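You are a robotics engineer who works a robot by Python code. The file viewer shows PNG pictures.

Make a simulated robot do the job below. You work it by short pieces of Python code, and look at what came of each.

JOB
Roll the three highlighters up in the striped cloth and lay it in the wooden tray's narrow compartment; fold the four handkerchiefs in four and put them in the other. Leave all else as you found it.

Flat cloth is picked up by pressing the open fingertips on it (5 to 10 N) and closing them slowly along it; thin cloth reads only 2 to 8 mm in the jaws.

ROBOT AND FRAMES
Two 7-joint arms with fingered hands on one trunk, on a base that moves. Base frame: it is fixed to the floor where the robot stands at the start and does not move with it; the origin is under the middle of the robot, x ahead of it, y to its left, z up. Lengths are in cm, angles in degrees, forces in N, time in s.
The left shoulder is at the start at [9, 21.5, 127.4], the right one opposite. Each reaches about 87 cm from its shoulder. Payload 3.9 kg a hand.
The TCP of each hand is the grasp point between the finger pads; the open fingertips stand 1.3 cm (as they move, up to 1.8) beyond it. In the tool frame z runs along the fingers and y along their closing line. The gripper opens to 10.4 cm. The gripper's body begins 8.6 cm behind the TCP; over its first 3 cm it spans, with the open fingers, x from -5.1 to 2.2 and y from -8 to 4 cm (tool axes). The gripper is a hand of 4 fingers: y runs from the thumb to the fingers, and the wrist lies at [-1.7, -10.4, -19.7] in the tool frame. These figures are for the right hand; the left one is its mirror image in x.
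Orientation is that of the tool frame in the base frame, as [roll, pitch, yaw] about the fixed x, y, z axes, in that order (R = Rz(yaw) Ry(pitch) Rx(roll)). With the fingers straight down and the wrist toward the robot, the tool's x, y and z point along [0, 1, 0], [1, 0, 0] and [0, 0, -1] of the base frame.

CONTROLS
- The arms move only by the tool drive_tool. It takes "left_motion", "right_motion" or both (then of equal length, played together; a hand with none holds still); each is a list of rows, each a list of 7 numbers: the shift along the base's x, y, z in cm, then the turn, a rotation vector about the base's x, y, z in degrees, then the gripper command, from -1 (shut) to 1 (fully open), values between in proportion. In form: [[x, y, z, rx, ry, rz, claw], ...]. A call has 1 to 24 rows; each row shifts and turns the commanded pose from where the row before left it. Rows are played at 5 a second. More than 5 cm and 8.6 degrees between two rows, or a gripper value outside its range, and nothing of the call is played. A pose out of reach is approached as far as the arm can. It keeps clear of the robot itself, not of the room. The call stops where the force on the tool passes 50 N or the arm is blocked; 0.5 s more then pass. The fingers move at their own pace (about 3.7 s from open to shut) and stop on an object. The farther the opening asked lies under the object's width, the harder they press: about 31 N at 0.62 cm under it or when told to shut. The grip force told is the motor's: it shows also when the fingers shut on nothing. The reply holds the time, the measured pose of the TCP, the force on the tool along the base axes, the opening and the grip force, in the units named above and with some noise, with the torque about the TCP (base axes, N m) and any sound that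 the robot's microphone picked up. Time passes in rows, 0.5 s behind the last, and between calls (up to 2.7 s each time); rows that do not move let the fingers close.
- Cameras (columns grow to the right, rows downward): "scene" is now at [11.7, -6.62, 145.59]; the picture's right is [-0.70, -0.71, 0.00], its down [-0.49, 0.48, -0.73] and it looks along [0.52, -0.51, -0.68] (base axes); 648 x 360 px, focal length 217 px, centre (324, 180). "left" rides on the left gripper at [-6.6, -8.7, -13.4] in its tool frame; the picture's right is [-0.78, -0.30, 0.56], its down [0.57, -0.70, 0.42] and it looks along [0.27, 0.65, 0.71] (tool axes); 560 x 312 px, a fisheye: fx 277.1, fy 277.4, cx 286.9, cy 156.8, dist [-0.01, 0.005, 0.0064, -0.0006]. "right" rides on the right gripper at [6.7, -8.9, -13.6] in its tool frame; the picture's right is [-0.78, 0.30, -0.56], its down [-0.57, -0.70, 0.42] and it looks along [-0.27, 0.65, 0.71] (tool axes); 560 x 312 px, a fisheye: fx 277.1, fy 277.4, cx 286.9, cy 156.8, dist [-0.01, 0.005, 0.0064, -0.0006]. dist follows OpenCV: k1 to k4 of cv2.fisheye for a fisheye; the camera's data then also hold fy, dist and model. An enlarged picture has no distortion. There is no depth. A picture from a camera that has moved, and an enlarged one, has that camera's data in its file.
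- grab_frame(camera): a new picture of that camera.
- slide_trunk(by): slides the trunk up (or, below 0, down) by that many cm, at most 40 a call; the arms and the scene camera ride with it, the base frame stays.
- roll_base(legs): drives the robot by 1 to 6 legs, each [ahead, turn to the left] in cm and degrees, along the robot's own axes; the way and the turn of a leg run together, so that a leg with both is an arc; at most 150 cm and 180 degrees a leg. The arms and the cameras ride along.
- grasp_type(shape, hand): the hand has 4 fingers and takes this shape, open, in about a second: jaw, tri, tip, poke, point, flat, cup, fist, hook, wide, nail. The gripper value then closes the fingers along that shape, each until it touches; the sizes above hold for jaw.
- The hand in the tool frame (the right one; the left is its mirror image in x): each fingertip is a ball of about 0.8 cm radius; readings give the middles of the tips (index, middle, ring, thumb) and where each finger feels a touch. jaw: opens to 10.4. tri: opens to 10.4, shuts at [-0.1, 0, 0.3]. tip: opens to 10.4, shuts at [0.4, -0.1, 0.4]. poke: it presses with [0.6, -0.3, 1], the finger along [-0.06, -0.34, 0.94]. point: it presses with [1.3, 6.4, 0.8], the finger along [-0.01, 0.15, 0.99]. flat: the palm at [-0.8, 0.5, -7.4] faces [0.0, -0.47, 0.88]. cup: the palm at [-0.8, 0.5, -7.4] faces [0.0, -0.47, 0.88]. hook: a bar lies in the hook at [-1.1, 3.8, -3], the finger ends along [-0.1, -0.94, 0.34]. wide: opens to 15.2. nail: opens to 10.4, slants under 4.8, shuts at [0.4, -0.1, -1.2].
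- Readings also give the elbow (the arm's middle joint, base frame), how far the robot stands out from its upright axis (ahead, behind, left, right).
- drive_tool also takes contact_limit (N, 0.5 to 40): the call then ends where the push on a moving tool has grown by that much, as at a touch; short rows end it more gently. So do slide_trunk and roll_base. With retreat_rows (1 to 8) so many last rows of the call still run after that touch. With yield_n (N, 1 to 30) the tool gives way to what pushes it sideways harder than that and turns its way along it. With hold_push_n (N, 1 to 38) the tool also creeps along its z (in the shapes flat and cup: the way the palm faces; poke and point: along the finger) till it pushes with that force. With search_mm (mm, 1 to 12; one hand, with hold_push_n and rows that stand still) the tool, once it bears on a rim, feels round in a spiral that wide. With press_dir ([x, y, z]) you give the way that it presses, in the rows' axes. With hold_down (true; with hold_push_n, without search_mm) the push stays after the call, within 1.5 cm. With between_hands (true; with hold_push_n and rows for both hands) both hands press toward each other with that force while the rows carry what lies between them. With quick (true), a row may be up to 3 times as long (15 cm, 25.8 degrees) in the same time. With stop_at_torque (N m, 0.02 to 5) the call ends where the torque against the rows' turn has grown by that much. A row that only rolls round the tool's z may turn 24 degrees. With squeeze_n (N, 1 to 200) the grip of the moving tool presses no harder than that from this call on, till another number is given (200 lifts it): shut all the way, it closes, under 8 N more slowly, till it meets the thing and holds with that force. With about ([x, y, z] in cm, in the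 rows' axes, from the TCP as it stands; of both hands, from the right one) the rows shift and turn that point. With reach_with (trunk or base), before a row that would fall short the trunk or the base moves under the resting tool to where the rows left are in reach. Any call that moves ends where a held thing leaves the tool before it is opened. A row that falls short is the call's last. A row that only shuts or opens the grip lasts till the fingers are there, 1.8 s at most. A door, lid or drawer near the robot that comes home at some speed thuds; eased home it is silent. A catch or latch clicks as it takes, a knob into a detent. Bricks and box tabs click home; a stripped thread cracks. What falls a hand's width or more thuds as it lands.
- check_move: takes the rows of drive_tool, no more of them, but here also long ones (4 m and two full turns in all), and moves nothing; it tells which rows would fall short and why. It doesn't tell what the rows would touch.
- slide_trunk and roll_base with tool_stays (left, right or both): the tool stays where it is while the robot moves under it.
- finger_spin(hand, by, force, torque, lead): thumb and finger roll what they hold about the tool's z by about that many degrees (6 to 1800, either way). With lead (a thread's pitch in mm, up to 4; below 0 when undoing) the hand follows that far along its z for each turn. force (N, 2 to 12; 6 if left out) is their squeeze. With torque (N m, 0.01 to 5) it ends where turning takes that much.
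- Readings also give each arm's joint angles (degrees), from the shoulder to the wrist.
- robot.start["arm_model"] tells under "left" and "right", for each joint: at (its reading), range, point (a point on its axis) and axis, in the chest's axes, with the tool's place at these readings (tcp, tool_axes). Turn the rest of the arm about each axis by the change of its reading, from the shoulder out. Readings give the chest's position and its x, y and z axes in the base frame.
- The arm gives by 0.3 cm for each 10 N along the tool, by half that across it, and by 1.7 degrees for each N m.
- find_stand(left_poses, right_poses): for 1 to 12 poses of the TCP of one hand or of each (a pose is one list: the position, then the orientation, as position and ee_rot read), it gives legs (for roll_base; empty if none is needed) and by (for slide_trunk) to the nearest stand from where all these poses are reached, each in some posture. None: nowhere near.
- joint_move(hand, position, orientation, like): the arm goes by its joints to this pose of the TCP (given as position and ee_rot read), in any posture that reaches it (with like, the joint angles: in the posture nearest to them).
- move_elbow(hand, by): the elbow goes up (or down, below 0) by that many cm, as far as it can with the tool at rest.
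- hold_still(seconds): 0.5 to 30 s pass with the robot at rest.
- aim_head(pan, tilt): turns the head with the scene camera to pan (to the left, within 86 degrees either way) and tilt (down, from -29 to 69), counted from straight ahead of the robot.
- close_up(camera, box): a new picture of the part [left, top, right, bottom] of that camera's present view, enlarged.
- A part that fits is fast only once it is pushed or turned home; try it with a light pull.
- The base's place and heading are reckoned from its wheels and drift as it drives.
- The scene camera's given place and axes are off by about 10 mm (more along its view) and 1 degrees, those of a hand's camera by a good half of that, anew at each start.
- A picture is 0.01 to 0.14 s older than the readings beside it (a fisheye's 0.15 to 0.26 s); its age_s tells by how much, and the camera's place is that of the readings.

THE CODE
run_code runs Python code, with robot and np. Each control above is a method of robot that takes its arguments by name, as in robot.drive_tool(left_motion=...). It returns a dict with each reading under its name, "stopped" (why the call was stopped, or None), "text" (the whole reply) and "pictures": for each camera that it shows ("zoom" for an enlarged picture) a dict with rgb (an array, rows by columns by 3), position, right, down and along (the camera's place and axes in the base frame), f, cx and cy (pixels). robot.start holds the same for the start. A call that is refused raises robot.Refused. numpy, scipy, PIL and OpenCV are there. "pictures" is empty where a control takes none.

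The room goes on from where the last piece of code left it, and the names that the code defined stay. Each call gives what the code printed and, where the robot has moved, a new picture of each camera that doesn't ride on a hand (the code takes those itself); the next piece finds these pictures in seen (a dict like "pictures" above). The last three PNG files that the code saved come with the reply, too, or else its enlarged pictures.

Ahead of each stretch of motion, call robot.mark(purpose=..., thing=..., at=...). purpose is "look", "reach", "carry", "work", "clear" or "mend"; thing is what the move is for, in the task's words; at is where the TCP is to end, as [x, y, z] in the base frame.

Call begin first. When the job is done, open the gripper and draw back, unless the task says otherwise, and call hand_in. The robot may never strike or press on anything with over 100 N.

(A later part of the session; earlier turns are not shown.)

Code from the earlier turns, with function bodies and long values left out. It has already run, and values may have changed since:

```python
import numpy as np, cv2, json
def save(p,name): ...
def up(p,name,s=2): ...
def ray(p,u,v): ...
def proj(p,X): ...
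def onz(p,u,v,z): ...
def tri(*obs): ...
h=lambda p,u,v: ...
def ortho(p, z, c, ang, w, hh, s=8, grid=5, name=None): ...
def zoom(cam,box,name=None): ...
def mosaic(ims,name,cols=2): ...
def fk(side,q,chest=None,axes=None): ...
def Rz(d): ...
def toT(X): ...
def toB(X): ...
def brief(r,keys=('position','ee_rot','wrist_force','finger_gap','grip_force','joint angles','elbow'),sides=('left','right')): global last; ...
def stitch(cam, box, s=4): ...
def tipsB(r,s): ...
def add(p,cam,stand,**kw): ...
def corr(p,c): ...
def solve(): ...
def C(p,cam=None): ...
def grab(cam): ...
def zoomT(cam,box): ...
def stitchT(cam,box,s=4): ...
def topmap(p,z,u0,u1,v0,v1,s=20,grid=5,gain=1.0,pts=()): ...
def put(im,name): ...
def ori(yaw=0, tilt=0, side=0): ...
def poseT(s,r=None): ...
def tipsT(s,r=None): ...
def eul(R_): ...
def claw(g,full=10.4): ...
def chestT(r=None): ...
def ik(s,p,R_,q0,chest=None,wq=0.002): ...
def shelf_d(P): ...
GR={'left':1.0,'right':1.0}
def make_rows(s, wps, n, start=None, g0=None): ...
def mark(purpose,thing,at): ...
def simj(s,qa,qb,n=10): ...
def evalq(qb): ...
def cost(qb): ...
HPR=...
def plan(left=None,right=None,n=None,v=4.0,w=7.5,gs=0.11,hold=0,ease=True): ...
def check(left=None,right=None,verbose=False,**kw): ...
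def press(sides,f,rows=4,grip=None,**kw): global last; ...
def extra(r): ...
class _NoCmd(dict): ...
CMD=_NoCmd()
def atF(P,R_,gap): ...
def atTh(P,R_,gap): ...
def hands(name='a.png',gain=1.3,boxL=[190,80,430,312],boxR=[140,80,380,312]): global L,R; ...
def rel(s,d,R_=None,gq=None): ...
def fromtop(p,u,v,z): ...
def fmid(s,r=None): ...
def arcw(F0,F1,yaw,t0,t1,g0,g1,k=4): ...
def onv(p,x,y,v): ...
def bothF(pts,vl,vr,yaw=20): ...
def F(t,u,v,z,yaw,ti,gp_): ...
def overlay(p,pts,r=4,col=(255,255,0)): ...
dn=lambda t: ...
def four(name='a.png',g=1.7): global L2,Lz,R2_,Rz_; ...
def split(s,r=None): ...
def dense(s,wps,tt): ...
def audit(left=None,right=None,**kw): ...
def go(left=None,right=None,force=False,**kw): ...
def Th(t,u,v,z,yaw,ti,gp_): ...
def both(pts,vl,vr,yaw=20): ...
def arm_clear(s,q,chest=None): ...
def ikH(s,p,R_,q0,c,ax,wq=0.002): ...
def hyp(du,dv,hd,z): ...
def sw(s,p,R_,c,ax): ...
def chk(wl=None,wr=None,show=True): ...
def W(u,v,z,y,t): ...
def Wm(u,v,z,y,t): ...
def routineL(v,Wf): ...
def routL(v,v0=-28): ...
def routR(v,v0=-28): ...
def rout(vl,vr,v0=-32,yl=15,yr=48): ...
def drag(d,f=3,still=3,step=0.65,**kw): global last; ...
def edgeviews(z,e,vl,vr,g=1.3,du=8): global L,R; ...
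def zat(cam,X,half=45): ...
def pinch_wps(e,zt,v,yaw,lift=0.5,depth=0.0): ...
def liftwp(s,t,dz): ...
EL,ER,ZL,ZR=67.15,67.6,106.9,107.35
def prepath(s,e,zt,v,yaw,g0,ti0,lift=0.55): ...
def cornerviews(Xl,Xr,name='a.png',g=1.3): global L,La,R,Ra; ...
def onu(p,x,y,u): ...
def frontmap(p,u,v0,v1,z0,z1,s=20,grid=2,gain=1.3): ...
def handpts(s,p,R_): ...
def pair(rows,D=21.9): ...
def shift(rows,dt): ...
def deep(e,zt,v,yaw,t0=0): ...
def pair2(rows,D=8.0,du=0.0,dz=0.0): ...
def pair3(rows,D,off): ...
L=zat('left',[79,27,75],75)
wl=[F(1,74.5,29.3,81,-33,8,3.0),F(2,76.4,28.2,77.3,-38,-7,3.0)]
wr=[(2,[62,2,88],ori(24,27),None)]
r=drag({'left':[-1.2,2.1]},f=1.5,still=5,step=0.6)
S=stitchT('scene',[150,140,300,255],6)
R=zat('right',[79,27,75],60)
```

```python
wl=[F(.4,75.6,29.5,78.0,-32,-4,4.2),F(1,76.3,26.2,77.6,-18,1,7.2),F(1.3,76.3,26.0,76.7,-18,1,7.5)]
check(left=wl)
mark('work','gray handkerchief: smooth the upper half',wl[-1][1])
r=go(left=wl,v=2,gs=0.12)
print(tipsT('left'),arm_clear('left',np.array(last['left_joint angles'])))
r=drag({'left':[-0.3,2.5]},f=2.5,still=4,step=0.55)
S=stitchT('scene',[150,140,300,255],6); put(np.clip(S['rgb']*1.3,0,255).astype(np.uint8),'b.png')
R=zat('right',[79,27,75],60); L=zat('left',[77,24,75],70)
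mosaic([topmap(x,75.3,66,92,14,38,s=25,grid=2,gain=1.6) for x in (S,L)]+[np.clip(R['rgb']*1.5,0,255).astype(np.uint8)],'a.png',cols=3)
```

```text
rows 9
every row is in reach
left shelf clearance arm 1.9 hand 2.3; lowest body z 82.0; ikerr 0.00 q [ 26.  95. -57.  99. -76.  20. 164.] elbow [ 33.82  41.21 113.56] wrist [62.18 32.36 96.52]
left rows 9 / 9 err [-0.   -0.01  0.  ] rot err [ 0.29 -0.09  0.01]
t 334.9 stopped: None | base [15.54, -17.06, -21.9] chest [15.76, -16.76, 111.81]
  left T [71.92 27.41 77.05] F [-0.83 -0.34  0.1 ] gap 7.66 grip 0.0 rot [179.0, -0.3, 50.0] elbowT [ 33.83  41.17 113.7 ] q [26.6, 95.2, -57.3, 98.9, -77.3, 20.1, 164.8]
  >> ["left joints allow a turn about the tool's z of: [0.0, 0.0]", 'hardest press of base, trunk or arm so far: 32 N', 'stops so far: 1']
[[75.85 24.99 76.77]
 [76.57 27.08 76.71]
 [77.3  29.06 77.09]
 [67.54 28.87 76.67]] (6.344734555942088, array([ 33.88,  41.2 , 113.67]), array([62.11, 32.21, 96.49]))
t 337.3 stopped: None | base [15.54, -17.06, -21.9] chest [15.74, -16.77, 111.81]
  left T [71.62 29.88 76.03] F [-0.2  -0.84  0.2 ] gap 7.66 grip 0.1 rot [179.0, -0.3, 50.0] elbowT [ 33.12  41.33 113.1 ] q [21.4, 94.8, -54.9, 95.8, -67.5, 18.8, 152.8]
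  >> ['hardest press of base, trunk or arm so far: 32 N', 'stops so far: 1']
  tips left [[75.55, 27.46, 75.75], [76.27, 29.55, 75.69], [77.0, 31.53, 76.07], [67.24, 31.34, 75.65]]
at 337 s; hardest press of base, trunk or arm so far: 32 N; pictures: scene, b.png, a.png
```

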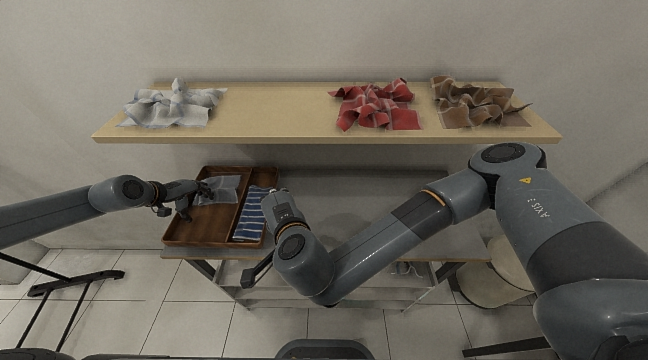

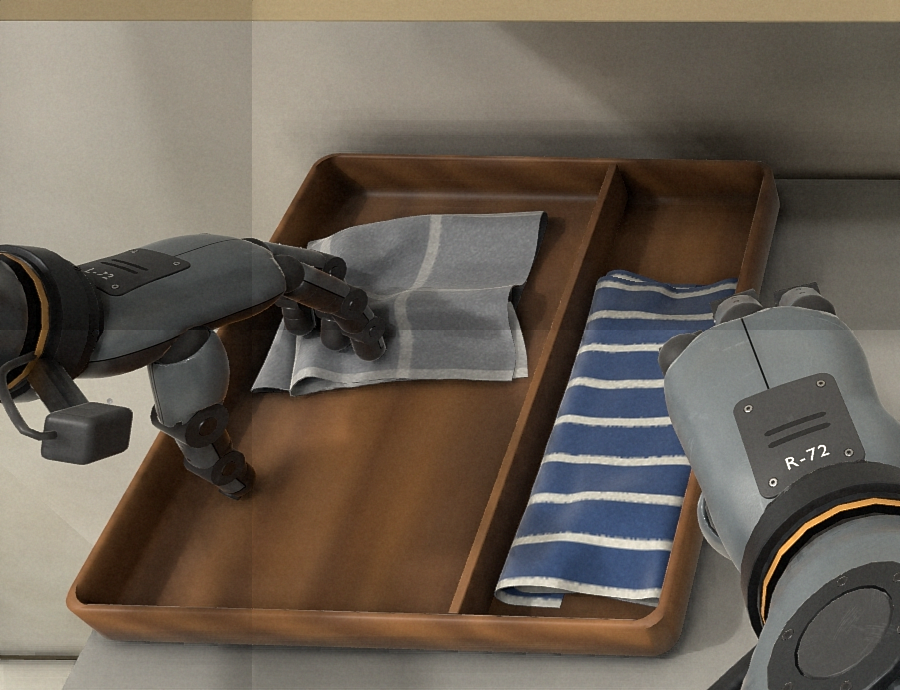

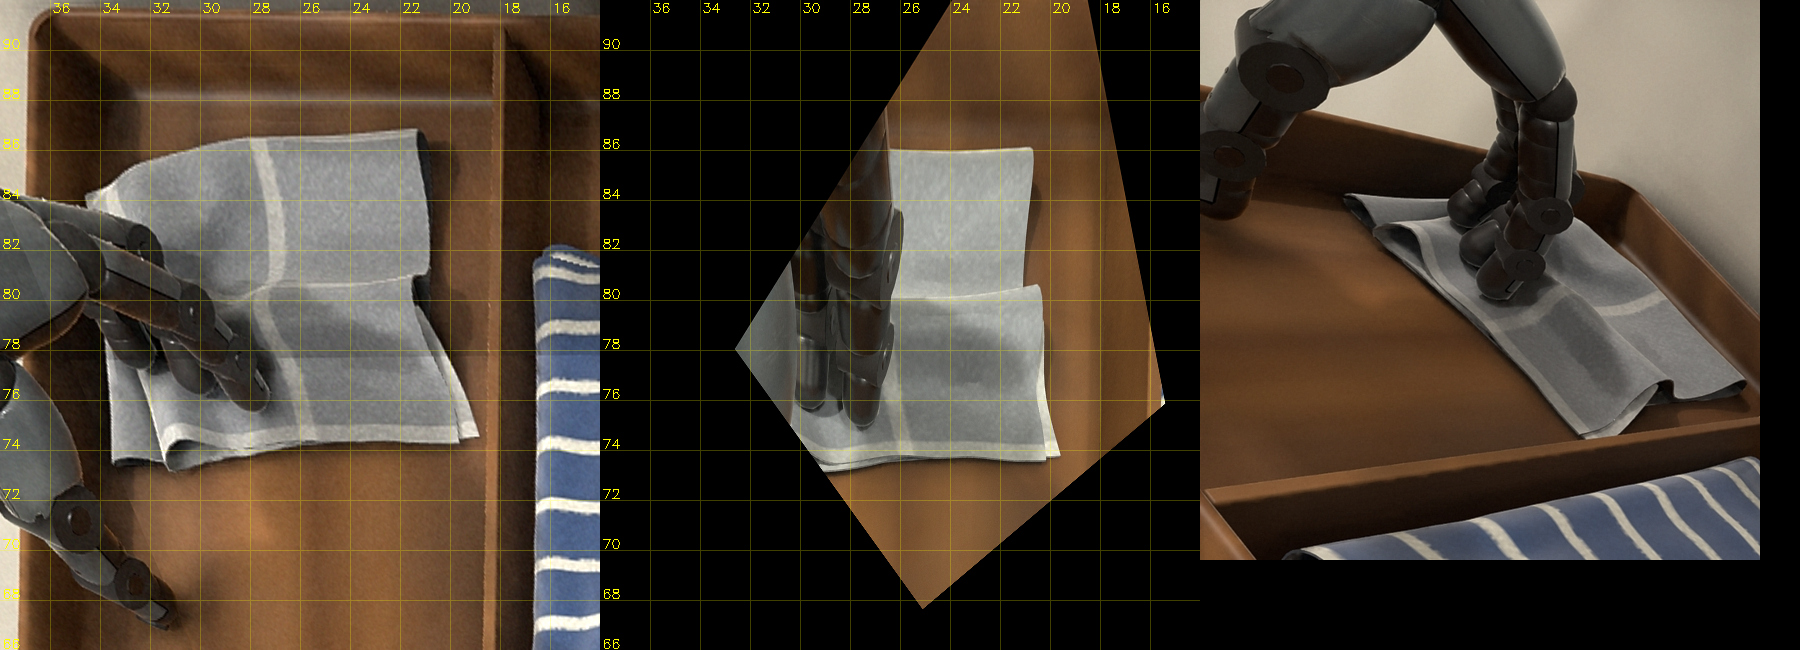

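```python
r=drag({'left':[0,1.6]},f=3.5,still=3,step=0.45)
S=stitchT('scene',[150,140,300,255],6); put(np.clip(S['rgb']*1.3,0,255).astype(np.uint8),'b.png')
R=zat('right',[79,27,75],60); L=zat('left',[77,24,75],70)
mosaic([topmap(x,75.3,66,92,14,38,s=25,grid=2,gain=1.6) for x in (S,L)]+[np.clip(R['rgb']*1.5,0,255).astype(np.uint8)],'a.png',cols=3)
```

```text
t 339.4 stopped: None | base [15.54, -17.06, -22.0] chest [15.7, -16.79, 111.81]
  left T [71.69 31.43 75.66] F [-0.48 -1.49  3.2 ] gap 7.51 grip 0.1 rot [178.7, -0.4, 49.9] elbowT [ 32.76  41.39 112.62] q [17.8, 94.1, -52.4, 93.6, -61.6, 18.6, 145.3]
  >> ['hardest press of base, trunk or arm so far: 32 N', 'stops so far: 1']
  tips left [[75.61, 29.0, 75.4], [76.34, 31.09, 75.35], [77.07, 33.07, 75.73], [67.31, 32.89, 75.26]]
at 340 s; hardest press of base, trunk or arm so far: 32 N; pictures: scene, b.png, a.png
```

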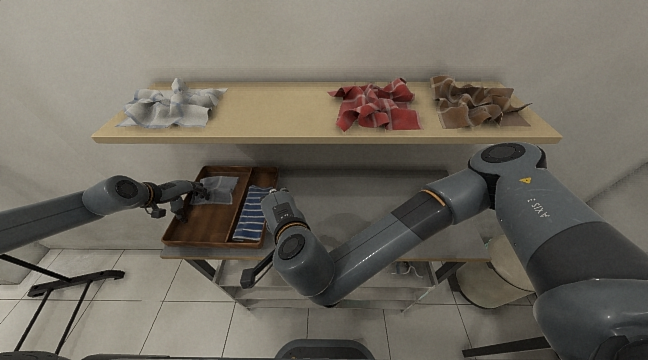

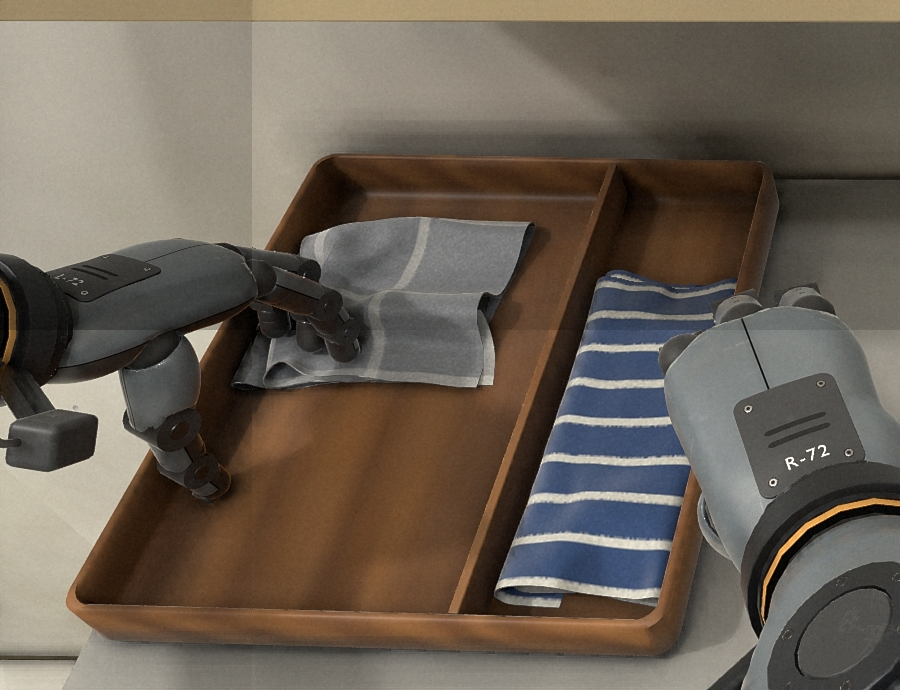

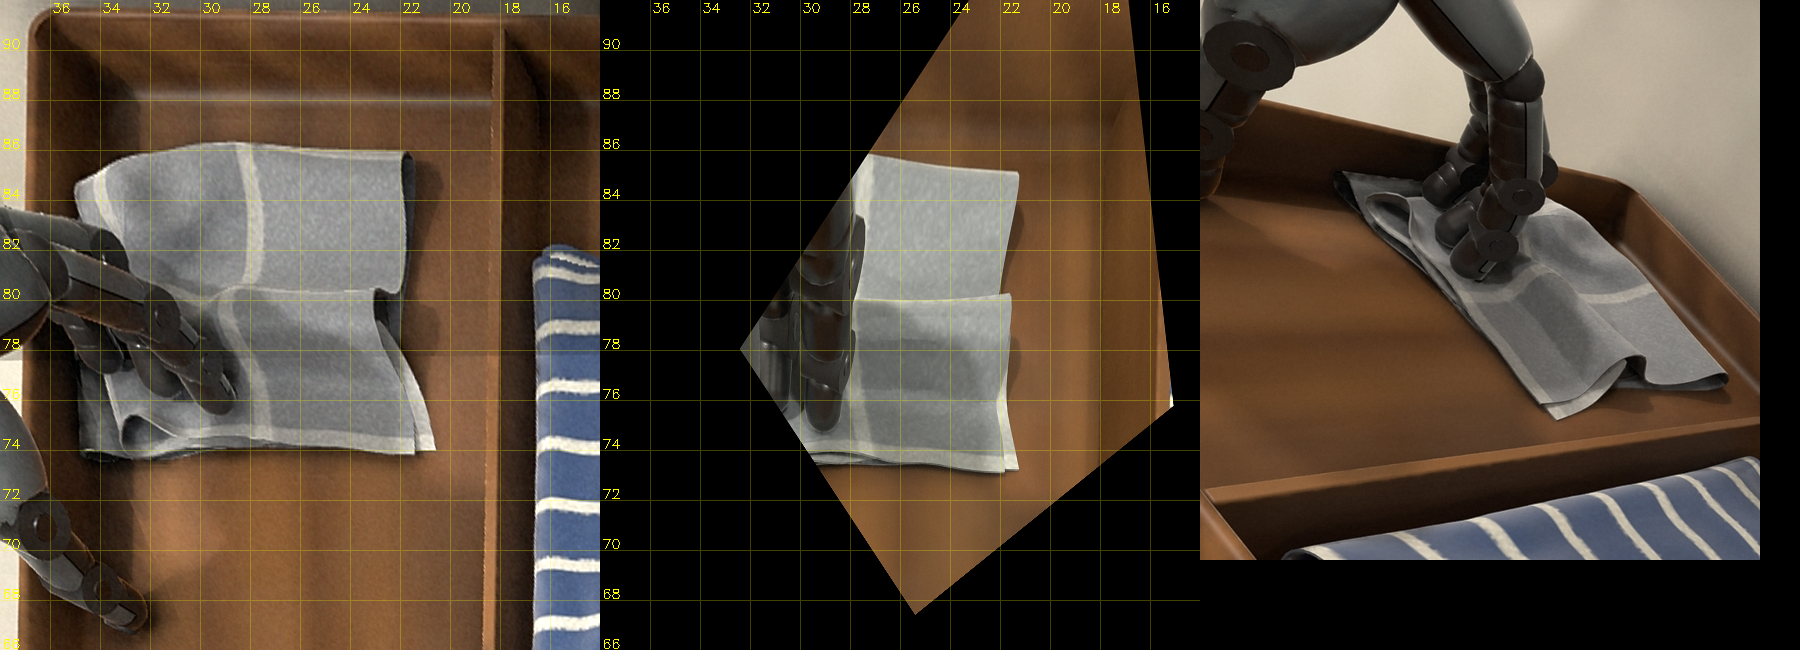

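```python
SH=stitchT('scene',[100,65,240,145],6); put(np.clip(SH['rgb']*1.2,0,255).astype(np.uint8),'c.png')
p,R_=poseT('left')
wl=[(.4,p+[0,0,1.6],None,None),(1.1,[70.5,33,81.5],ori(-20,12),claw(7.5)),(2,[68,38,85],ori(-18,24),claw(7.5))]
mark('clear','gray handkerchief',wl[-1][1])
r=go(left=wl,v=3)
S=stitchT('scene',[150,140,300,255],6)
mosaic([topmap(S,75.3,66,92,14,38,s=25,grid=2,gain=1.6),topmap(SH,107.05,65,91,12,38,s=25,grid=2,gain=1.2)],'a.png')
mark('reach','white handkerchief (stand back for the shelf)',[51,38,85])
r=robot.roll_base(legs=[[-17,0]]); brief(r); CMD.clear(); extra(r); print(chestT()[0])
```

```text
left rows 6 / 6 err [-0.17  0.15 -0.18] rot err [-0.26  0.5   0.1 ]
t 341.4 stopped: None | base [15.54, -17.06, -21.9] chest [15.75, -16.75, 112.01]
  left T [67.83 38.15 84.82] F [-0.24 -0.74 -0.1 ] gap 7.66 grip 0.1 rot [156.4, 0.4, 50.1] elbowT [ 19.31  40.59 109.81] q [-45.3, 80.0, 13.3, 101.6, -18.3, 19.8, 88.4]
  >> ["left joints allow a turn about the tool's z of: [310.0, -200.0]", 'hardest press of base, trunk or arm so far: 32 N', 'stops so far: 1']
t 342.7 stopped: None | base [-0.41, -10.44, -21.7] chest [-0.54, -10.08, 112.01]
  left T [50.44 38.13 85.01] F [-1.24 -0.39  0.7 ] gap 7.66 grip 0.0 rot [156.2, 0.3, 50.1] elbowT [  2.26  40.6  109.8 ] q [-45.3, 79.9, 13.3, 101.6, -18.3, 19.7, 88.4]
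  right T [44.46  2.04 88.2 ] F [ 0.65 -0.28 -0.1 ] gap 3.22 grip 0.2 rot [152.8, 0.2, 91.7] elbowT [ 40.04 -39.05 107.31] q [74.6, 33.8, -102.1, 131.4, -3.8, -86.3, 107.7]
  >> ['hardest press of base, trunk or arm so far: 32 N', 'stops so far: 1']
[  3.28  -9.55 112.01]
at 343 s; hardest press of base, trunk or arm so far: 32 N; pictures: scene, c.png, a.png
```

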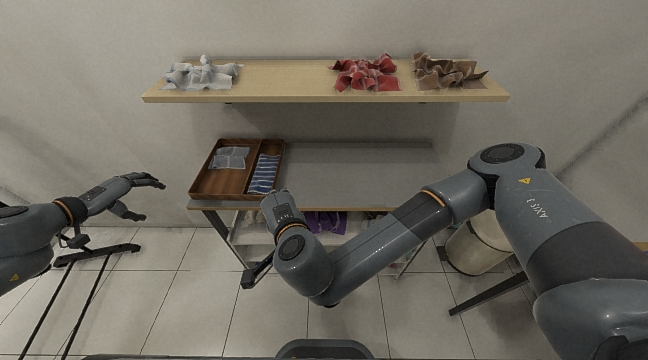

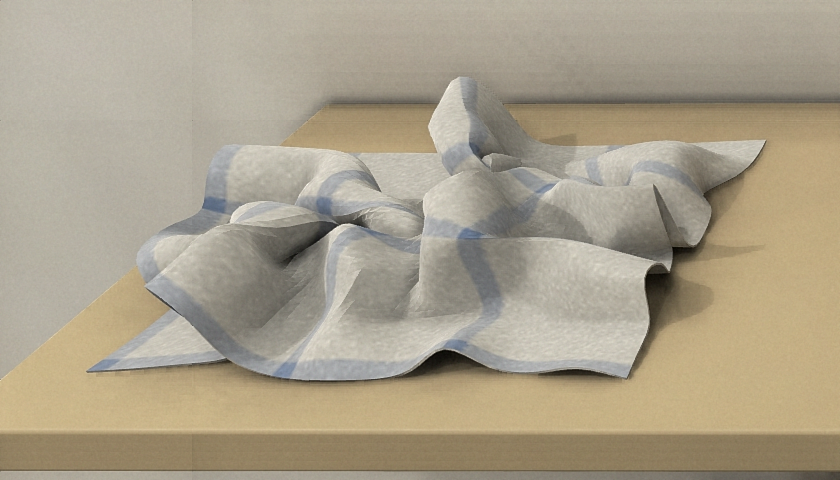

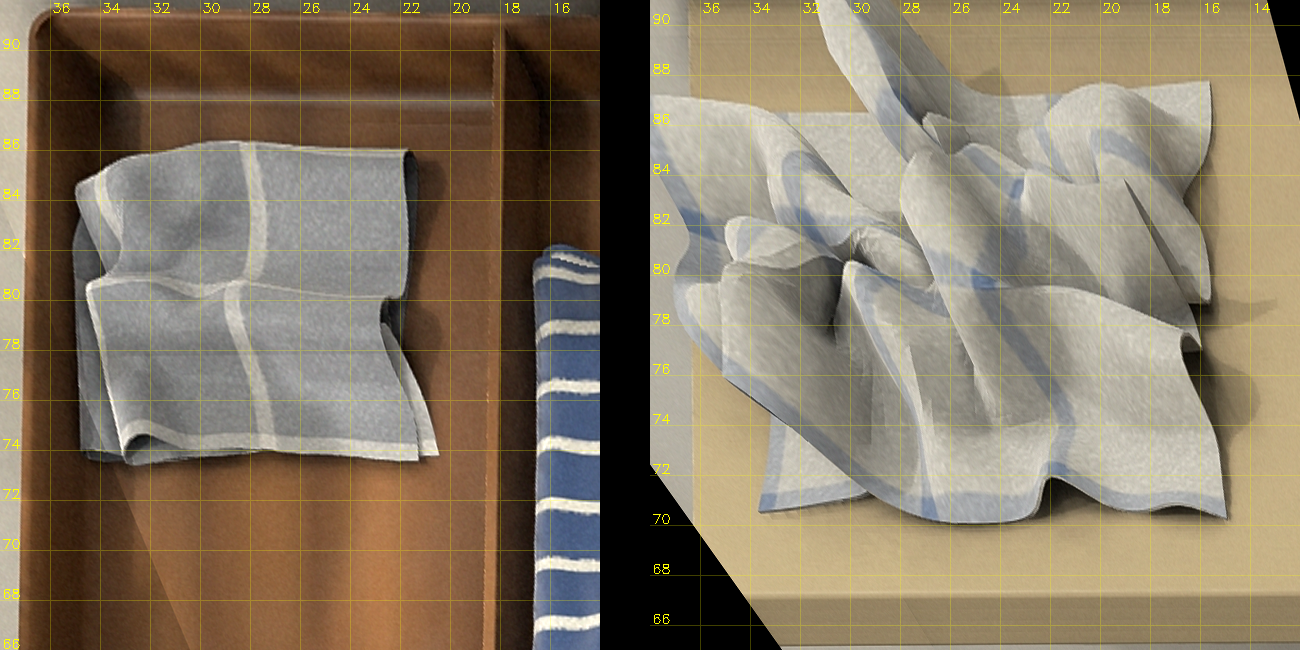

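```python
def M_rows(vm):
    return [(1,61.5,vm+9,132,0,-22,46,20,46),(2,59,(vm+9-28)/2,123,0,-20,47,23,54),(3,56,-28,107,2,-15,48,28,70),(3.5,55.3,-33,99.3,12,-12,50,32,78),(4,55.3,-33,97.7,35,-7,50,38,80),(4.5,55.3,-32,97.5,60,-2,50,44,80),(5,55.3,-30,97.4,84,3,50,48,80),(6,55.3,-15,87.5,90,11,44,50,57),(7,55.3,-2,80.5,90,15,40,50,45),(8,56,-20.6,77,90,15,27,58,27)]
a,b=pair(M_rows(22),21.7)
for name,hl in {'direct':[W(55,38,98,-18,20),W(60,36,111,-22,15)],'low tilt':[W(53,40,90,5,5),W(56,38,100,-5,8),W(60,36,111,-22,15)]}.items():
    hr=[W(54,8,98,22,20)]*(len(hl)-1)+[W(60,13,111,20,15)]
    wl=hl+[W(68.5,34.5,107,-22,15),W(63.5,34.5,107,-22,15),W(66.3,32.5,108,-22,44)]+a
    wr=hr+[W(69,16,107.3,18,15),W(64.5,10.5,107.3,18,15),W(66.7,11,108.3,18,44)]+b
    print(name,end=': '); chk(wl,wr)
```

```text
direct: left hand would fall short: row 8, 9, 10, 11, 12, 13, 14, 15 (row 8: joint 5, 7 at its end (1 is at the shoulder); short by 29.0 cm and 5.0 degrees; another posture of the arm reaches the last pose; with reach_with the robot looks for a place from which the rows are in reach)
low tilt: left hand would fall short: row 9, 10, 11, 12, 13, 14, 15, 16 (row 9: joint 5, 7 at its end (1 is at the shoulder); short by 29.0 cm and 5.0 degrees; another posture of the arm reaches the last pose; with reach_with the robot looks for a place from which the rows are in reach)
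at 343 s; hardest press of base, trunk or arm so far: 32 N; pictures: scene
```

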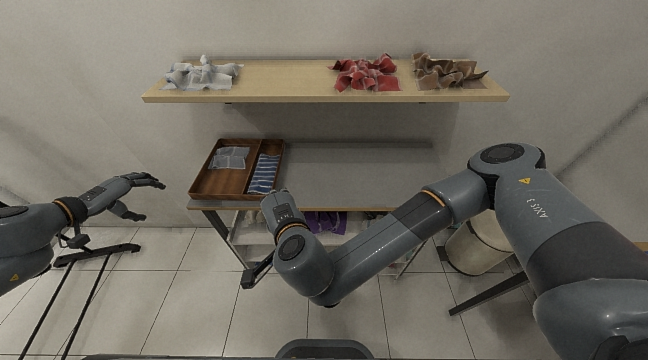

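```python
def hop(s,tgt,Rt_,like,do=False,minsh=4):
    c,ax=chestT(); qa=np.array(last[s+'_joint angles']); qb,e=ik(s,np.array(tgt,float),Rt_,np.array(like,float)); sh=[];ps=[]
    for t in np.linspace(0,1,13):
        q=qa+(qb-qa)*t; p,R_,pts,_=fk(s,q,c,ax); H=handpts(s,p,R_); sh.append((shelf_d(H)-HPR[:,3]).min()); ps.append(p)
    ps=np.array(ps); print(s,'q',qb.round(0),'e %.2f'%e,'shelf %.1f'%min(sh),'max u %.0f min z %.0f v %.0f..%.0f'%(ps[:,0].max(),ps[:,2].min(),ps[:,1].min(),ps[:,1].max()))
    if do:
        assert min(sh)>minsh and e<.1
        r=robot.joint_move(hand=s,position=[float(x) for x in toB(tgt)],orientation=eul(Rt_),like=[float(x) for x in qb]); brief(r,sides=[s]); CMD.clear(); extra(r)
hop('left',[53,38,103],ori(-15,16),[-10,55,35,125,72,-70,0])
hop('left',[52,37,99],ori(-12,18),[-20,58,35,125,72,-60,0])
```

```text
left q [ -7.  60.  38. 118.  79. -76.  -5.] e 0.00 shelf 8.6 max u 59 min z 85 v 38..50
left q [-20.  60.  37. 124.  76. -63.  -2.] e 0.00 shelf 10.5 max u 57 min z 85 v 37..47
at 343 s; hardest press of base, trunk or arm so far: 32 N; pictures: none, as the robot has not moved
```

```python
mark('reach','white handkerchief front corners',[68,34.5,110])
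hop('left',[53,38,103],ori(-15,16),[-10,55,35,125,72,-70,0],do=True)
a,b=pair(M_rows(22),21.7)
wl=[W(58,37,110,-20,15),W(68.5,34.5,111,-22,15),W(68.5,34.5,107,-22,15),W(63.5,34.5,107,-22,15),W(66.3,32.5,108,-22,44)]+a
wr=[W(56,10,106,22,18),W(69,16,111,20,15),W(69,16,107.3,18,15),W(64.5,10.5,107.3,18,15),W(66.7,11,108.3,18,44)]+b
chk(wl,wr)
wl=[(1.2,[57,37.5,108.5],ori(-19,15),claw(7.3)),(2,[62.5,36,112.5],ori(-22,15),claw(7.0)),F(3,73.3,32.4,111.3,-22,15,6.8)]
wr=[(1.1,[53,8,102],ori(22,19),claw(5)),(2,[61,13.5,112.5],ori(19,15),claw(6.3)),F(3,73.2,17.6,111.6,18,15,6.6)]
check(left=wl,right=wr)
```

```text
left q [ -7.  60.  38. 118.  79. -76.  -5.] e 0.00 shelf 8.6 max u 59 min z 85 v 38..50
t 345.7 stopped: None | base [-0.44, -10.42, -21.7] chest [-0.15, -10.21, 111.94]
  left T [ 53.03  38.04 102.98] F [-0.28 -0.11 -0.1 ] gap 7.66 grip 0.1 rot [163.9, 0.2, 53.2] elbowT [  6.59  40.52 104.21] q [-20.0, 70.0, 41.6, 118.5, 87.0, -63.9, -3.9]
  >> ['hardest press of base, trunk or arm so far: 32 N', 'stops so far: 1']
every row is in reach
rows 12
every row is in reach
left shelf clearance arm 19.6 hand 2.3; lowest body z 106.1; ikerr 0.00 q [ 43.  78. -12.  86.  91. -67.  -9.] elbow [ 24.24  39.02 111.57] wrist [ 55.95  41.22 126.89]
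right shelf clearance arm 19.2 hand 2.3; lowest body z 90.0; ikerr 0.00 q [105.   5. -71.  58.  55. -67.  64.] elbow [ 39.14 -20.3  119.79] wrist [ 55.37  10.04 127.23]
hand-hand clearance 9.4
at 346 s; hardest press of base, trunk or arm so far: 32 N; pictures: scene
```

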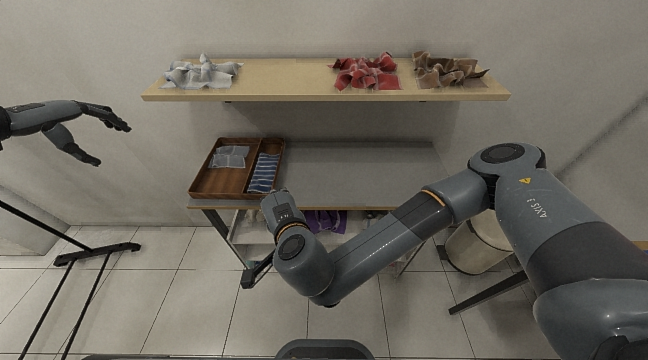

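```python
mark('reach','white handkerchief front corners',wl[-1][1])
r=go(left=wl,right=wr)
print(tipsT('left'),tipsT('right'))
def hoverviews(vl,vr,g=1.15):
    global L,R
    L=zoomT('left',[180,20,480,312]); R=zoomT('right',[90,20,390,312])
    mosaic([np.clip(x['rgb']*g,0,255).astype(np.uint8) for x in (L,R)],'a.png')
    mosaic([topmap(L,106.9,62,80,vl-12,vl+6,s=36,grid=1,gain=g),topmap(R,107.35,62,80,vr-6,vr+12,s=36,grid=1,gain=g)],'b.png')
hoverviews(32,17)
```

```text
left rows 12 / 12 err [-0.02 -0.07  0.01] rot err [ 0.13  0.05 -0.29]
right rows 12 / 12 err [-0.08 -0.05  0.08] rot err [0.1  0.03 0.01]
t 348.7 stopped: None | base [-0.45, -10.42, -21.7] chest [-0.17, -10.19, 111.96]
  left T [ 69.37  33.91 110.63] F [-0.54 -0.54  0.2 ] gap 7.07 grip 0.0 rot [165.1, -0.1, 45.7] elbowT [ 23.73  39.24 112.92] q [44.9, 80.9, -16.0, 86.0, 94.0, -64.9, -9.4]
  right T [ 69.2   16.28 111.02] F [-0.07  0.19 -0.3 ] gap 6.44 grip 0.1 rot [165.0, -0.1, 86.0] elbowT [ 39.2  -20.41 119.6 ] q [104.9, 5.4, -70.5, 58.1, 54.0, -67.3, 63.9]
  >> ["left joints allow a turn about the tool's z of: [60.0, -160.0]", "right joints allow a turn about the tool's z of: [20.0, -60.0]", 'hardest press of base, trunk or arm so far: 32 N', 'stops so far: 1']
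[[ 72.71  31.35 111.29]
 [ 73.64  33.4  111.38]
 [ 74.29  35.48 111.77]
 [ 65.56  35.43 109.21]] [[ 72.67  18.5  111.69]
 [ 73.43  16.44 111.73]
 [ 73.94  14.31 112.01]
 [ 65.59  15.01 109.67]]
at 349 s; hardest press of base, trunk or arm so far: 32 N; pictures: scene, a.png, b.png
```

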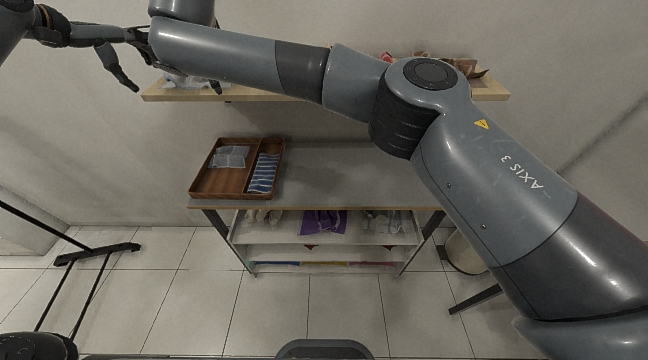

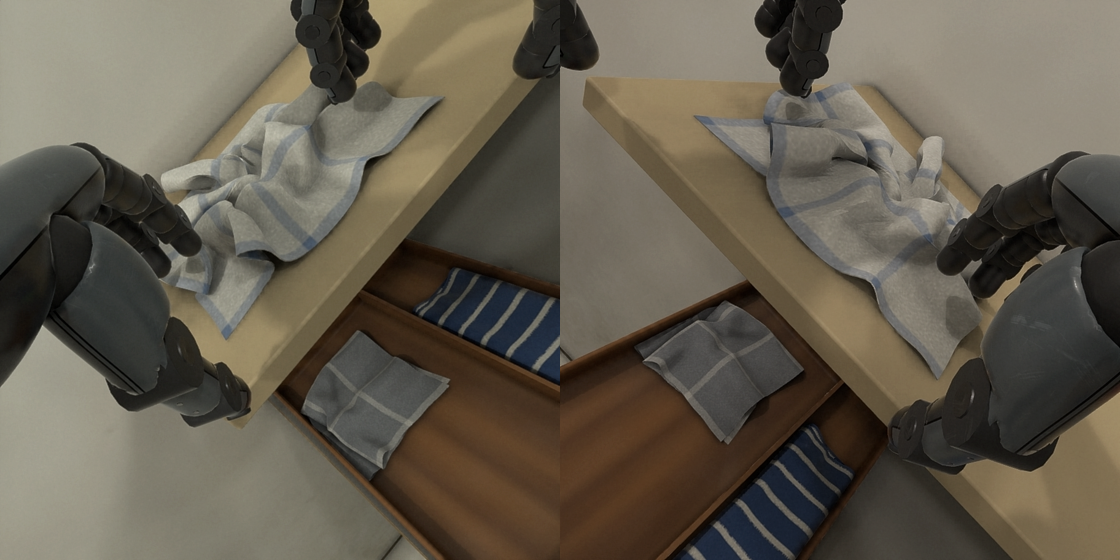

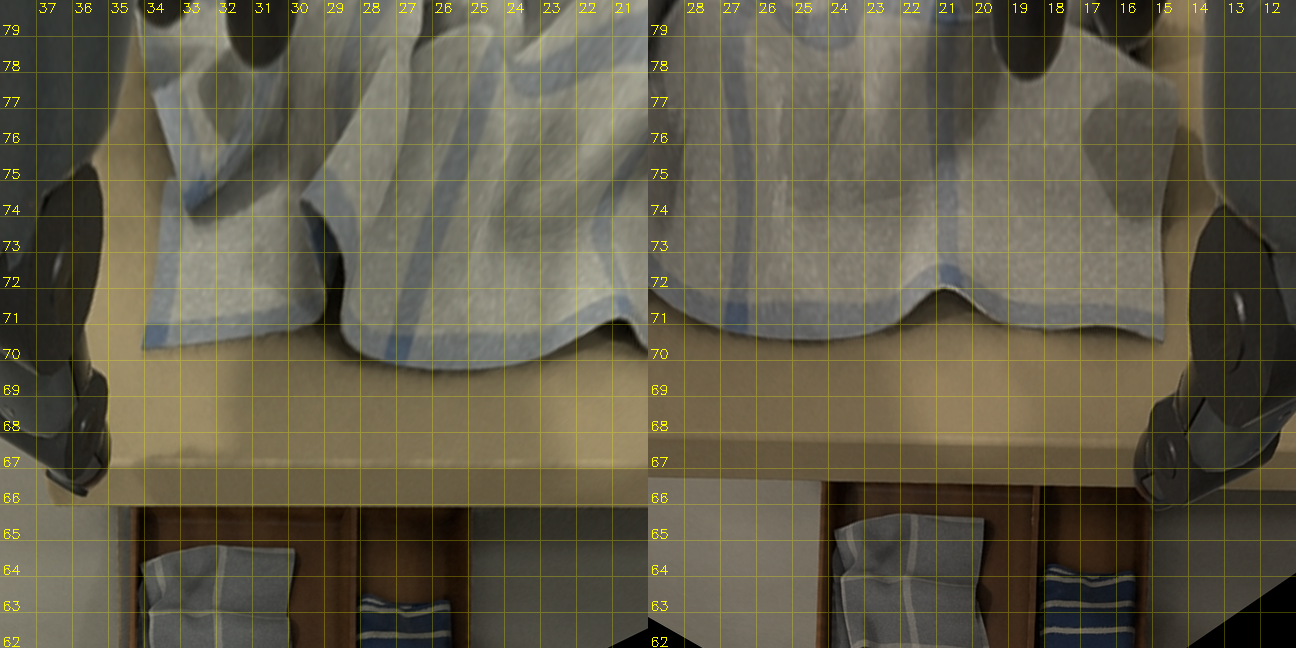

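```python
import inspect
print(fmid('left'),fmid('right')); print(tipsT('left'),tipsT('right'), GR)
hoverviews(32.4,15.5)
S=zoomT('scene',[0,0,648,360]) if False else grab('scene')
from PIL import Image
Image.fromarray(S['rgb']).resize((1296,720)).save('c.png')
```

```text
[ 73.18  32.38 111.33] [ 73.05  17.47 111.71]
[[ 72.71  31.35 111.29]
 [ 73.64  33.4  111.38]
 [ 74.29  35.48 111.77]
 [ 65.56  35.43 109.21]] [[ 72.67  18.5  111.69]
 [ 73.43  16.44 111.73]
 [ 73.94  14.31 112.01]
 [ 65.59  15.01 109.67]] {'left': 0.3076923076923077, 'right': 0.26923076923076916}
at 349 s; hardest press of base, trunk or arm so far: 32 N; pictures: a.png, b.png, c.png
```

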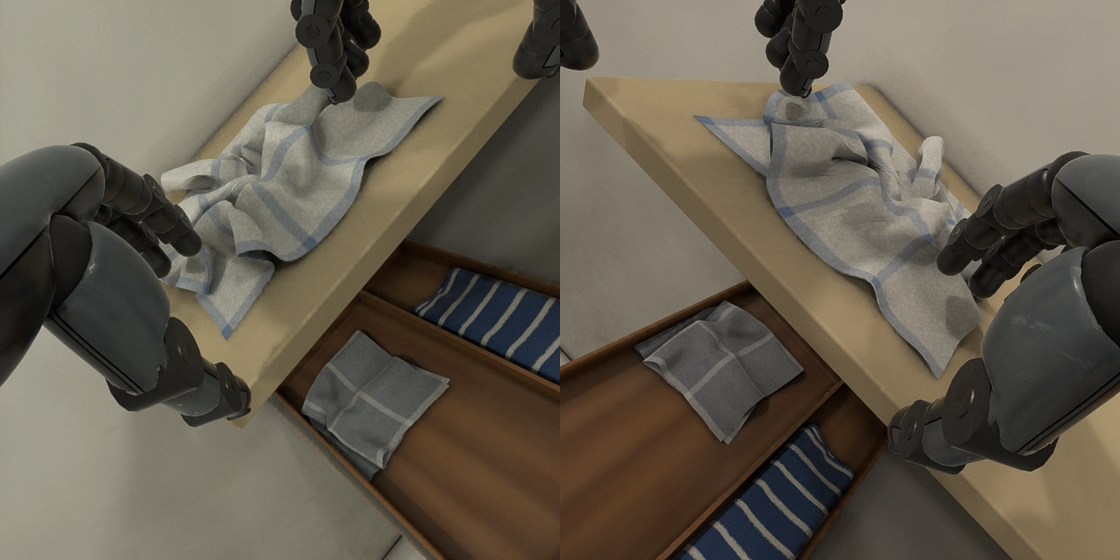

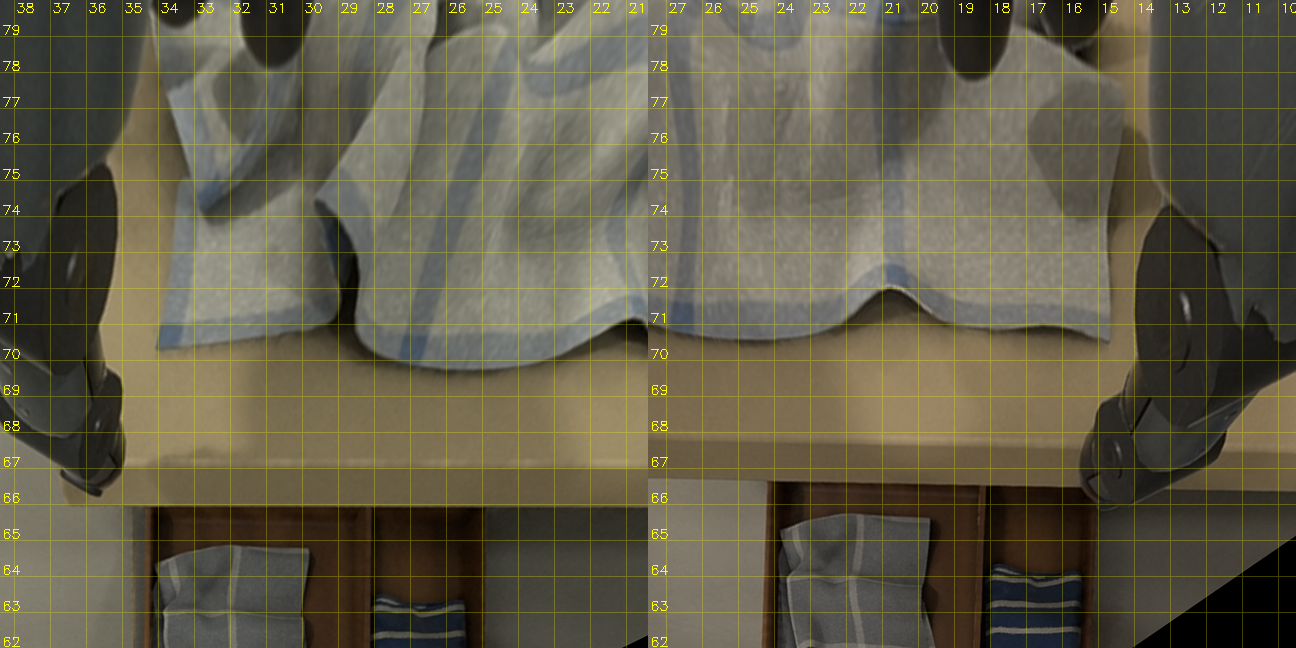

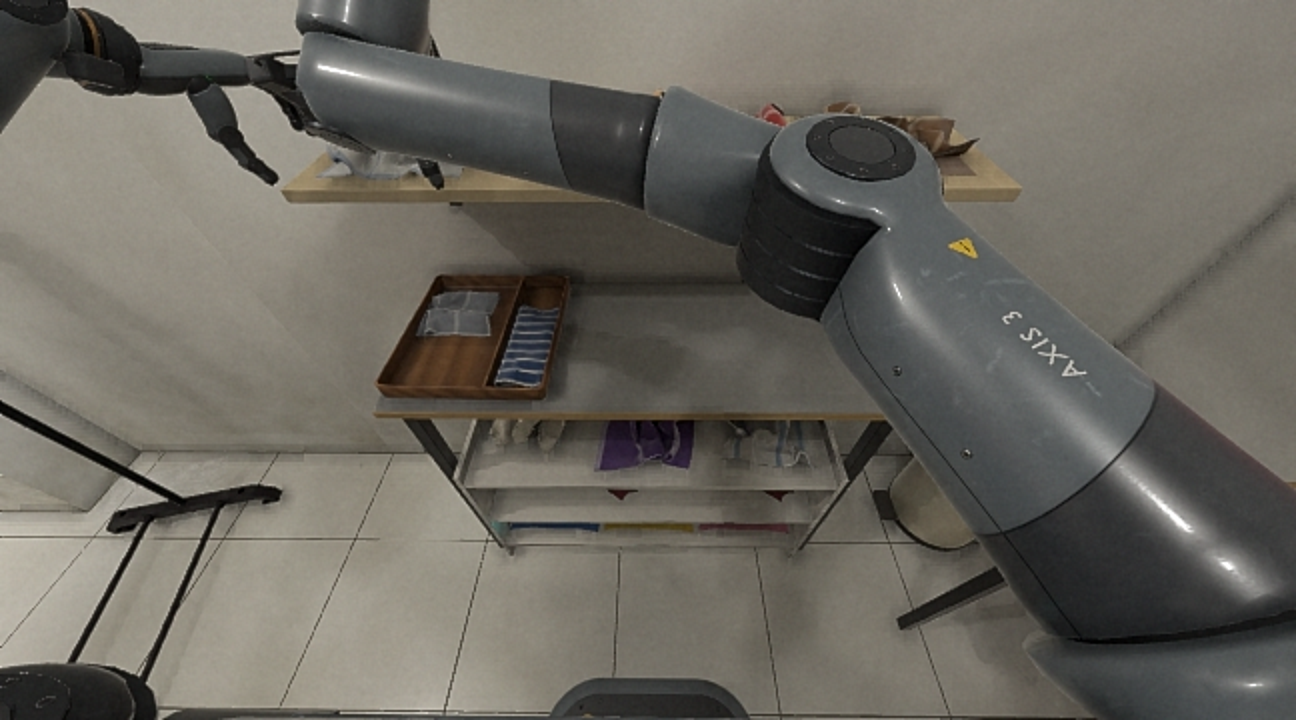

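```python
ONSHELF=True
mark('reach','white handkerchief',[73.3,32.4,108])
r=go([F(1,73.35,32.3,108.3,-22,15,7)],[F(1,73.4,17.3,108.65,18,15,6.5)],v=6)
mark('work','white handkerchief',[68,32.4,108])
r=drag({'left':[-5.25,0],'right':[-5.0,-5.0]})
hoverviews(32.4,11)
```

```text
left rows 1 / 1 err [-0.11 -0.    0.  ] rot err [ 0.09 -0.04  0.11]
right rows 1 / 1 err [-0.02  0.07 -0.1 ] rot err [ 0.13 -0.06  0.01]
t 349.5 stopped: None | base [-0.44, -10.42, -21.6] chest [-0.18, -10.23, 112.04]
  left T [ 69.24  33.91 107.59] F [-0.5  -0.63  0.2 ] gap 7.22 grip 0.0 rot [165.0, -0.1, 46.1] elbowT [ 22.57  39.75 112.22] q [39.7, 81.8, -15.9, 88.8, 94.1, -60.2, -9.1]
  right T [ 69.51  16.11 107.9 ] F [ 0.37  0.15 -0.3 ] gap 6.44 grip 0.1 rot [164.9, -0.1, 86.0] elbowT [ 39.69 -21.07 118.4 ] q [102.3, 6.0, -73.6, 60.2, 52.2, -65.2, 66.8]
  >> ["left joints allow a turn about the tool's z of: [60.0, -170.0]", "right joints allow a turn about the tool's z of: [20.0, -60.0]", 'hardest press of base, trunk or arm so far: 32 N', 'stops so far: 1']
t 353.0 stopped: None | base [-0.44, -10.42, -21.7] chest [-0.2, -10.24, 112.04]
  left T [ 64.07  33.9  106.88] F [ 0.07 -0.19  3.3 ] gap 7.22 grip 0.0 rot [164.7, -0.3, 46.0] elbowT [ 16.34  41.24 114.81] q [17.8, 93.0, -1.5, 100.0, 102.7, -52.7, -7.9]
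  right T [ 64.49  11.07 107.64] F [0.78 0.21 2.1 ] gap 6.36 grip 0.1 rot [164.7, 0.0, 86.0] elbowT [ 41.47 -28.65 117.69] q [96.2, 20.1, -71.6, 87.1, 46.9, -74.1, 75.0]
  >> ['hardest press of base, trunk or arm so far: 32 N', 'stops so far: 1']
  tips left [[67.51, 31.22, 107.63], [68.34, 33.41, 107.67], [69.13, 35.42, 108.05], [60.23, 35.58, 105.42]]
  tips right [[67.95, 13.29, 108.32], [68.44, 11.23, 108.42], [69.22, 9.11, 108.65], [60.88, 9.8, 106.27]]
at 353 s; hardest press of base, trunk or arm so far: 32 N; pictures: scene, a.png, b.png
```

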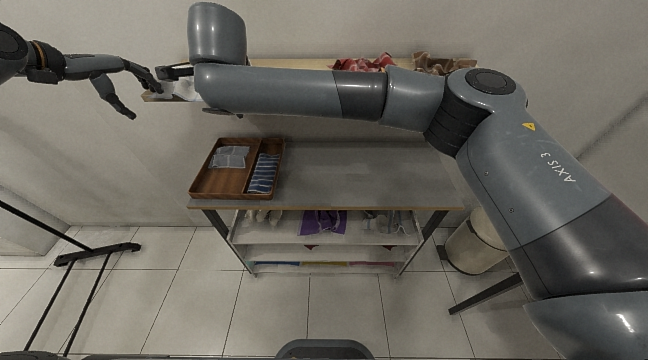

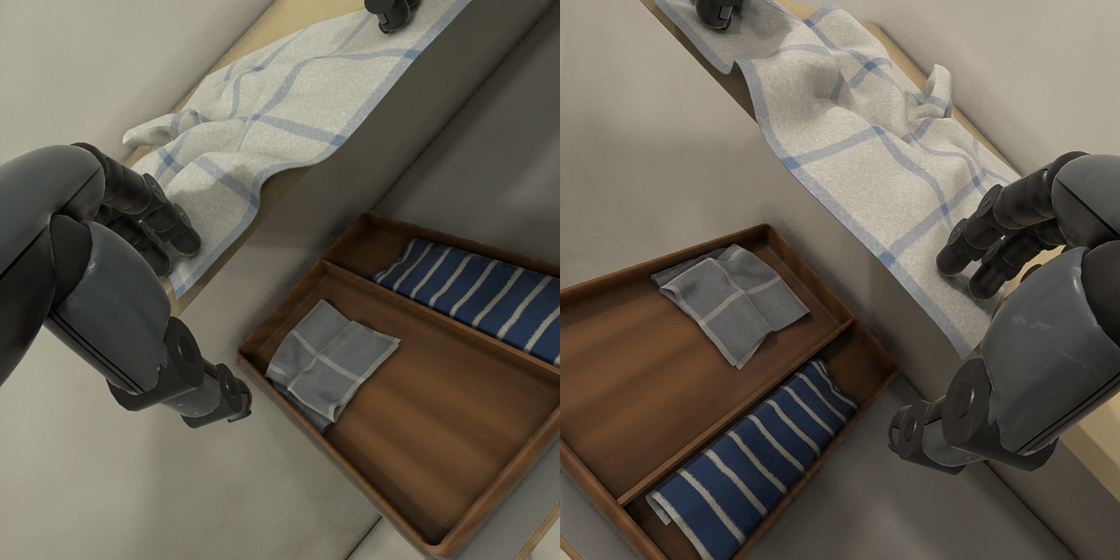

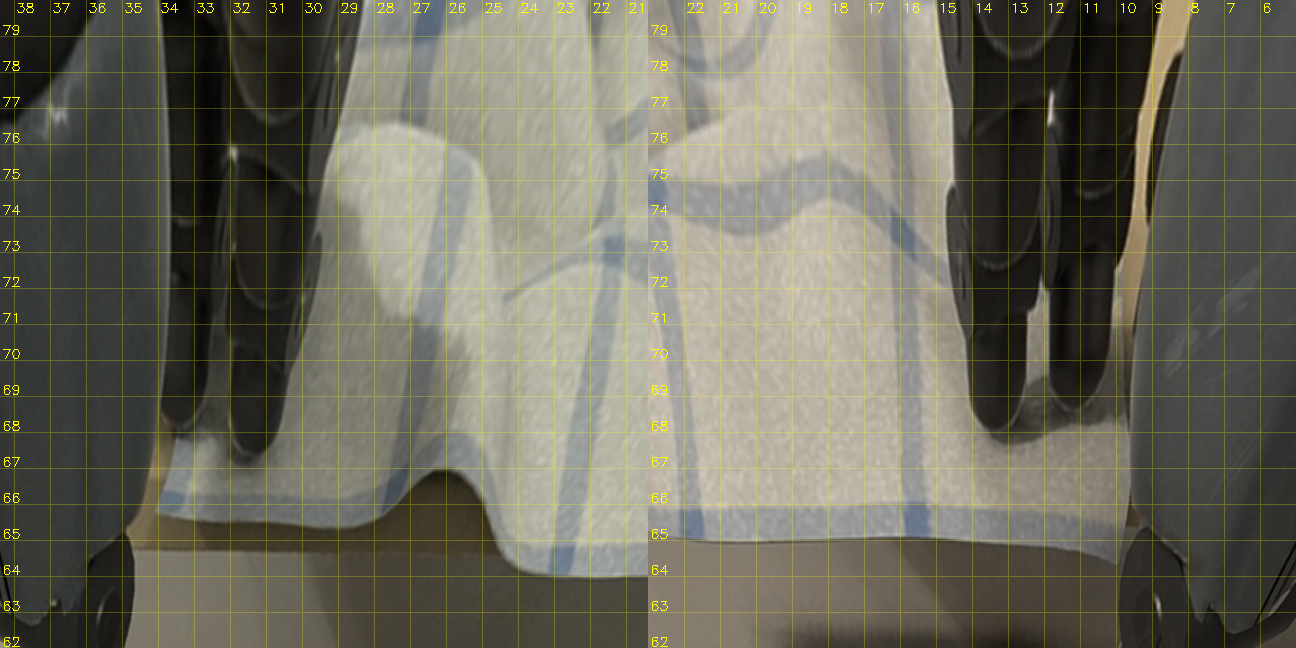

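```python
mark('reach','white handkerchief',[66.5,32.5,107])
wl=prepath('left',EL,ZL,32.5,-22,7.2,15); wr=prepath('right',67.65,ZR,11.35,18,6.4,15)
r=go(wl,wr,n=9)
print(tipsT('left').round(2),tipsT('right').round(2))
Xl=np.array([66,33,106.7]); Xr=np.array([66.3,11,107.0])
cornerviews(Xl,Xr)
mosaic([topmap(L,106.9,62,72,28,38,s=55,grid=1,gain=1.2),topmap(R,107.35,62,72,6,16,s=55,grid=1,gain=1.2)],'b.png')
```

```text
left rows 9 / 9 err [ 0.02  0.05 -0.23] rot err [ 0.    0.54 -0.1 ]
right rows 9 / 9 err [ 0.04  0.04 -0.14] rot err [-0.28  0.22 -0.19]
t 355.3 stopped: None | base [-0.44, -10.42, -21.7] chest [-0.15, -10.24, 111.89]
  left T [ 66.6   32.1  106.77] F [-0.5  -0.63 -0.1 ] gap 2.81 grip 0.1 rot [134.5, 0.2, 45.9] elbowT [ 12.91  41.15 105.91] q [-2.0, 76.7, 15.3, 107.6, 100.9, -25.5, -19.1]
  right T [ 67.08  11.76 107.31] F [ 1.04  0.1  -0.1 ] gap 2.66 grip 0.0 rot [134.3, 0.2, 85.8] elbowT [ 41.85 -30.67 113.91] q [89.7, 22.1, -83.6, 91.5, 4.5, -67.9, 98.5]
  >> ["left joints allow a turn about the tool's z of: [170.0, 0.0]", "right joints allow a turn about the tool's z of: [80.0, -120.0]", 'hardest press of base, trunk or arm so far: 32 N', 'stops so far: 1']
[[ 67.61  30.8  107.77]
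 [ 68.58  32.5  108.  ]
 [ 69.18  34.42 108.2 ]
 [ 65.39  32.55 105.1 ]] [[ 68.39  12.96 108.43]
 [ 69.01  11.23 108.47]
 [ 69.5    9.24 108.73]
 [ 65.81  11.4  105.65]]
at 356 s; hardest press of base, trunk or arm so far: 32 N; pictures: scene, a.png, b.png
```

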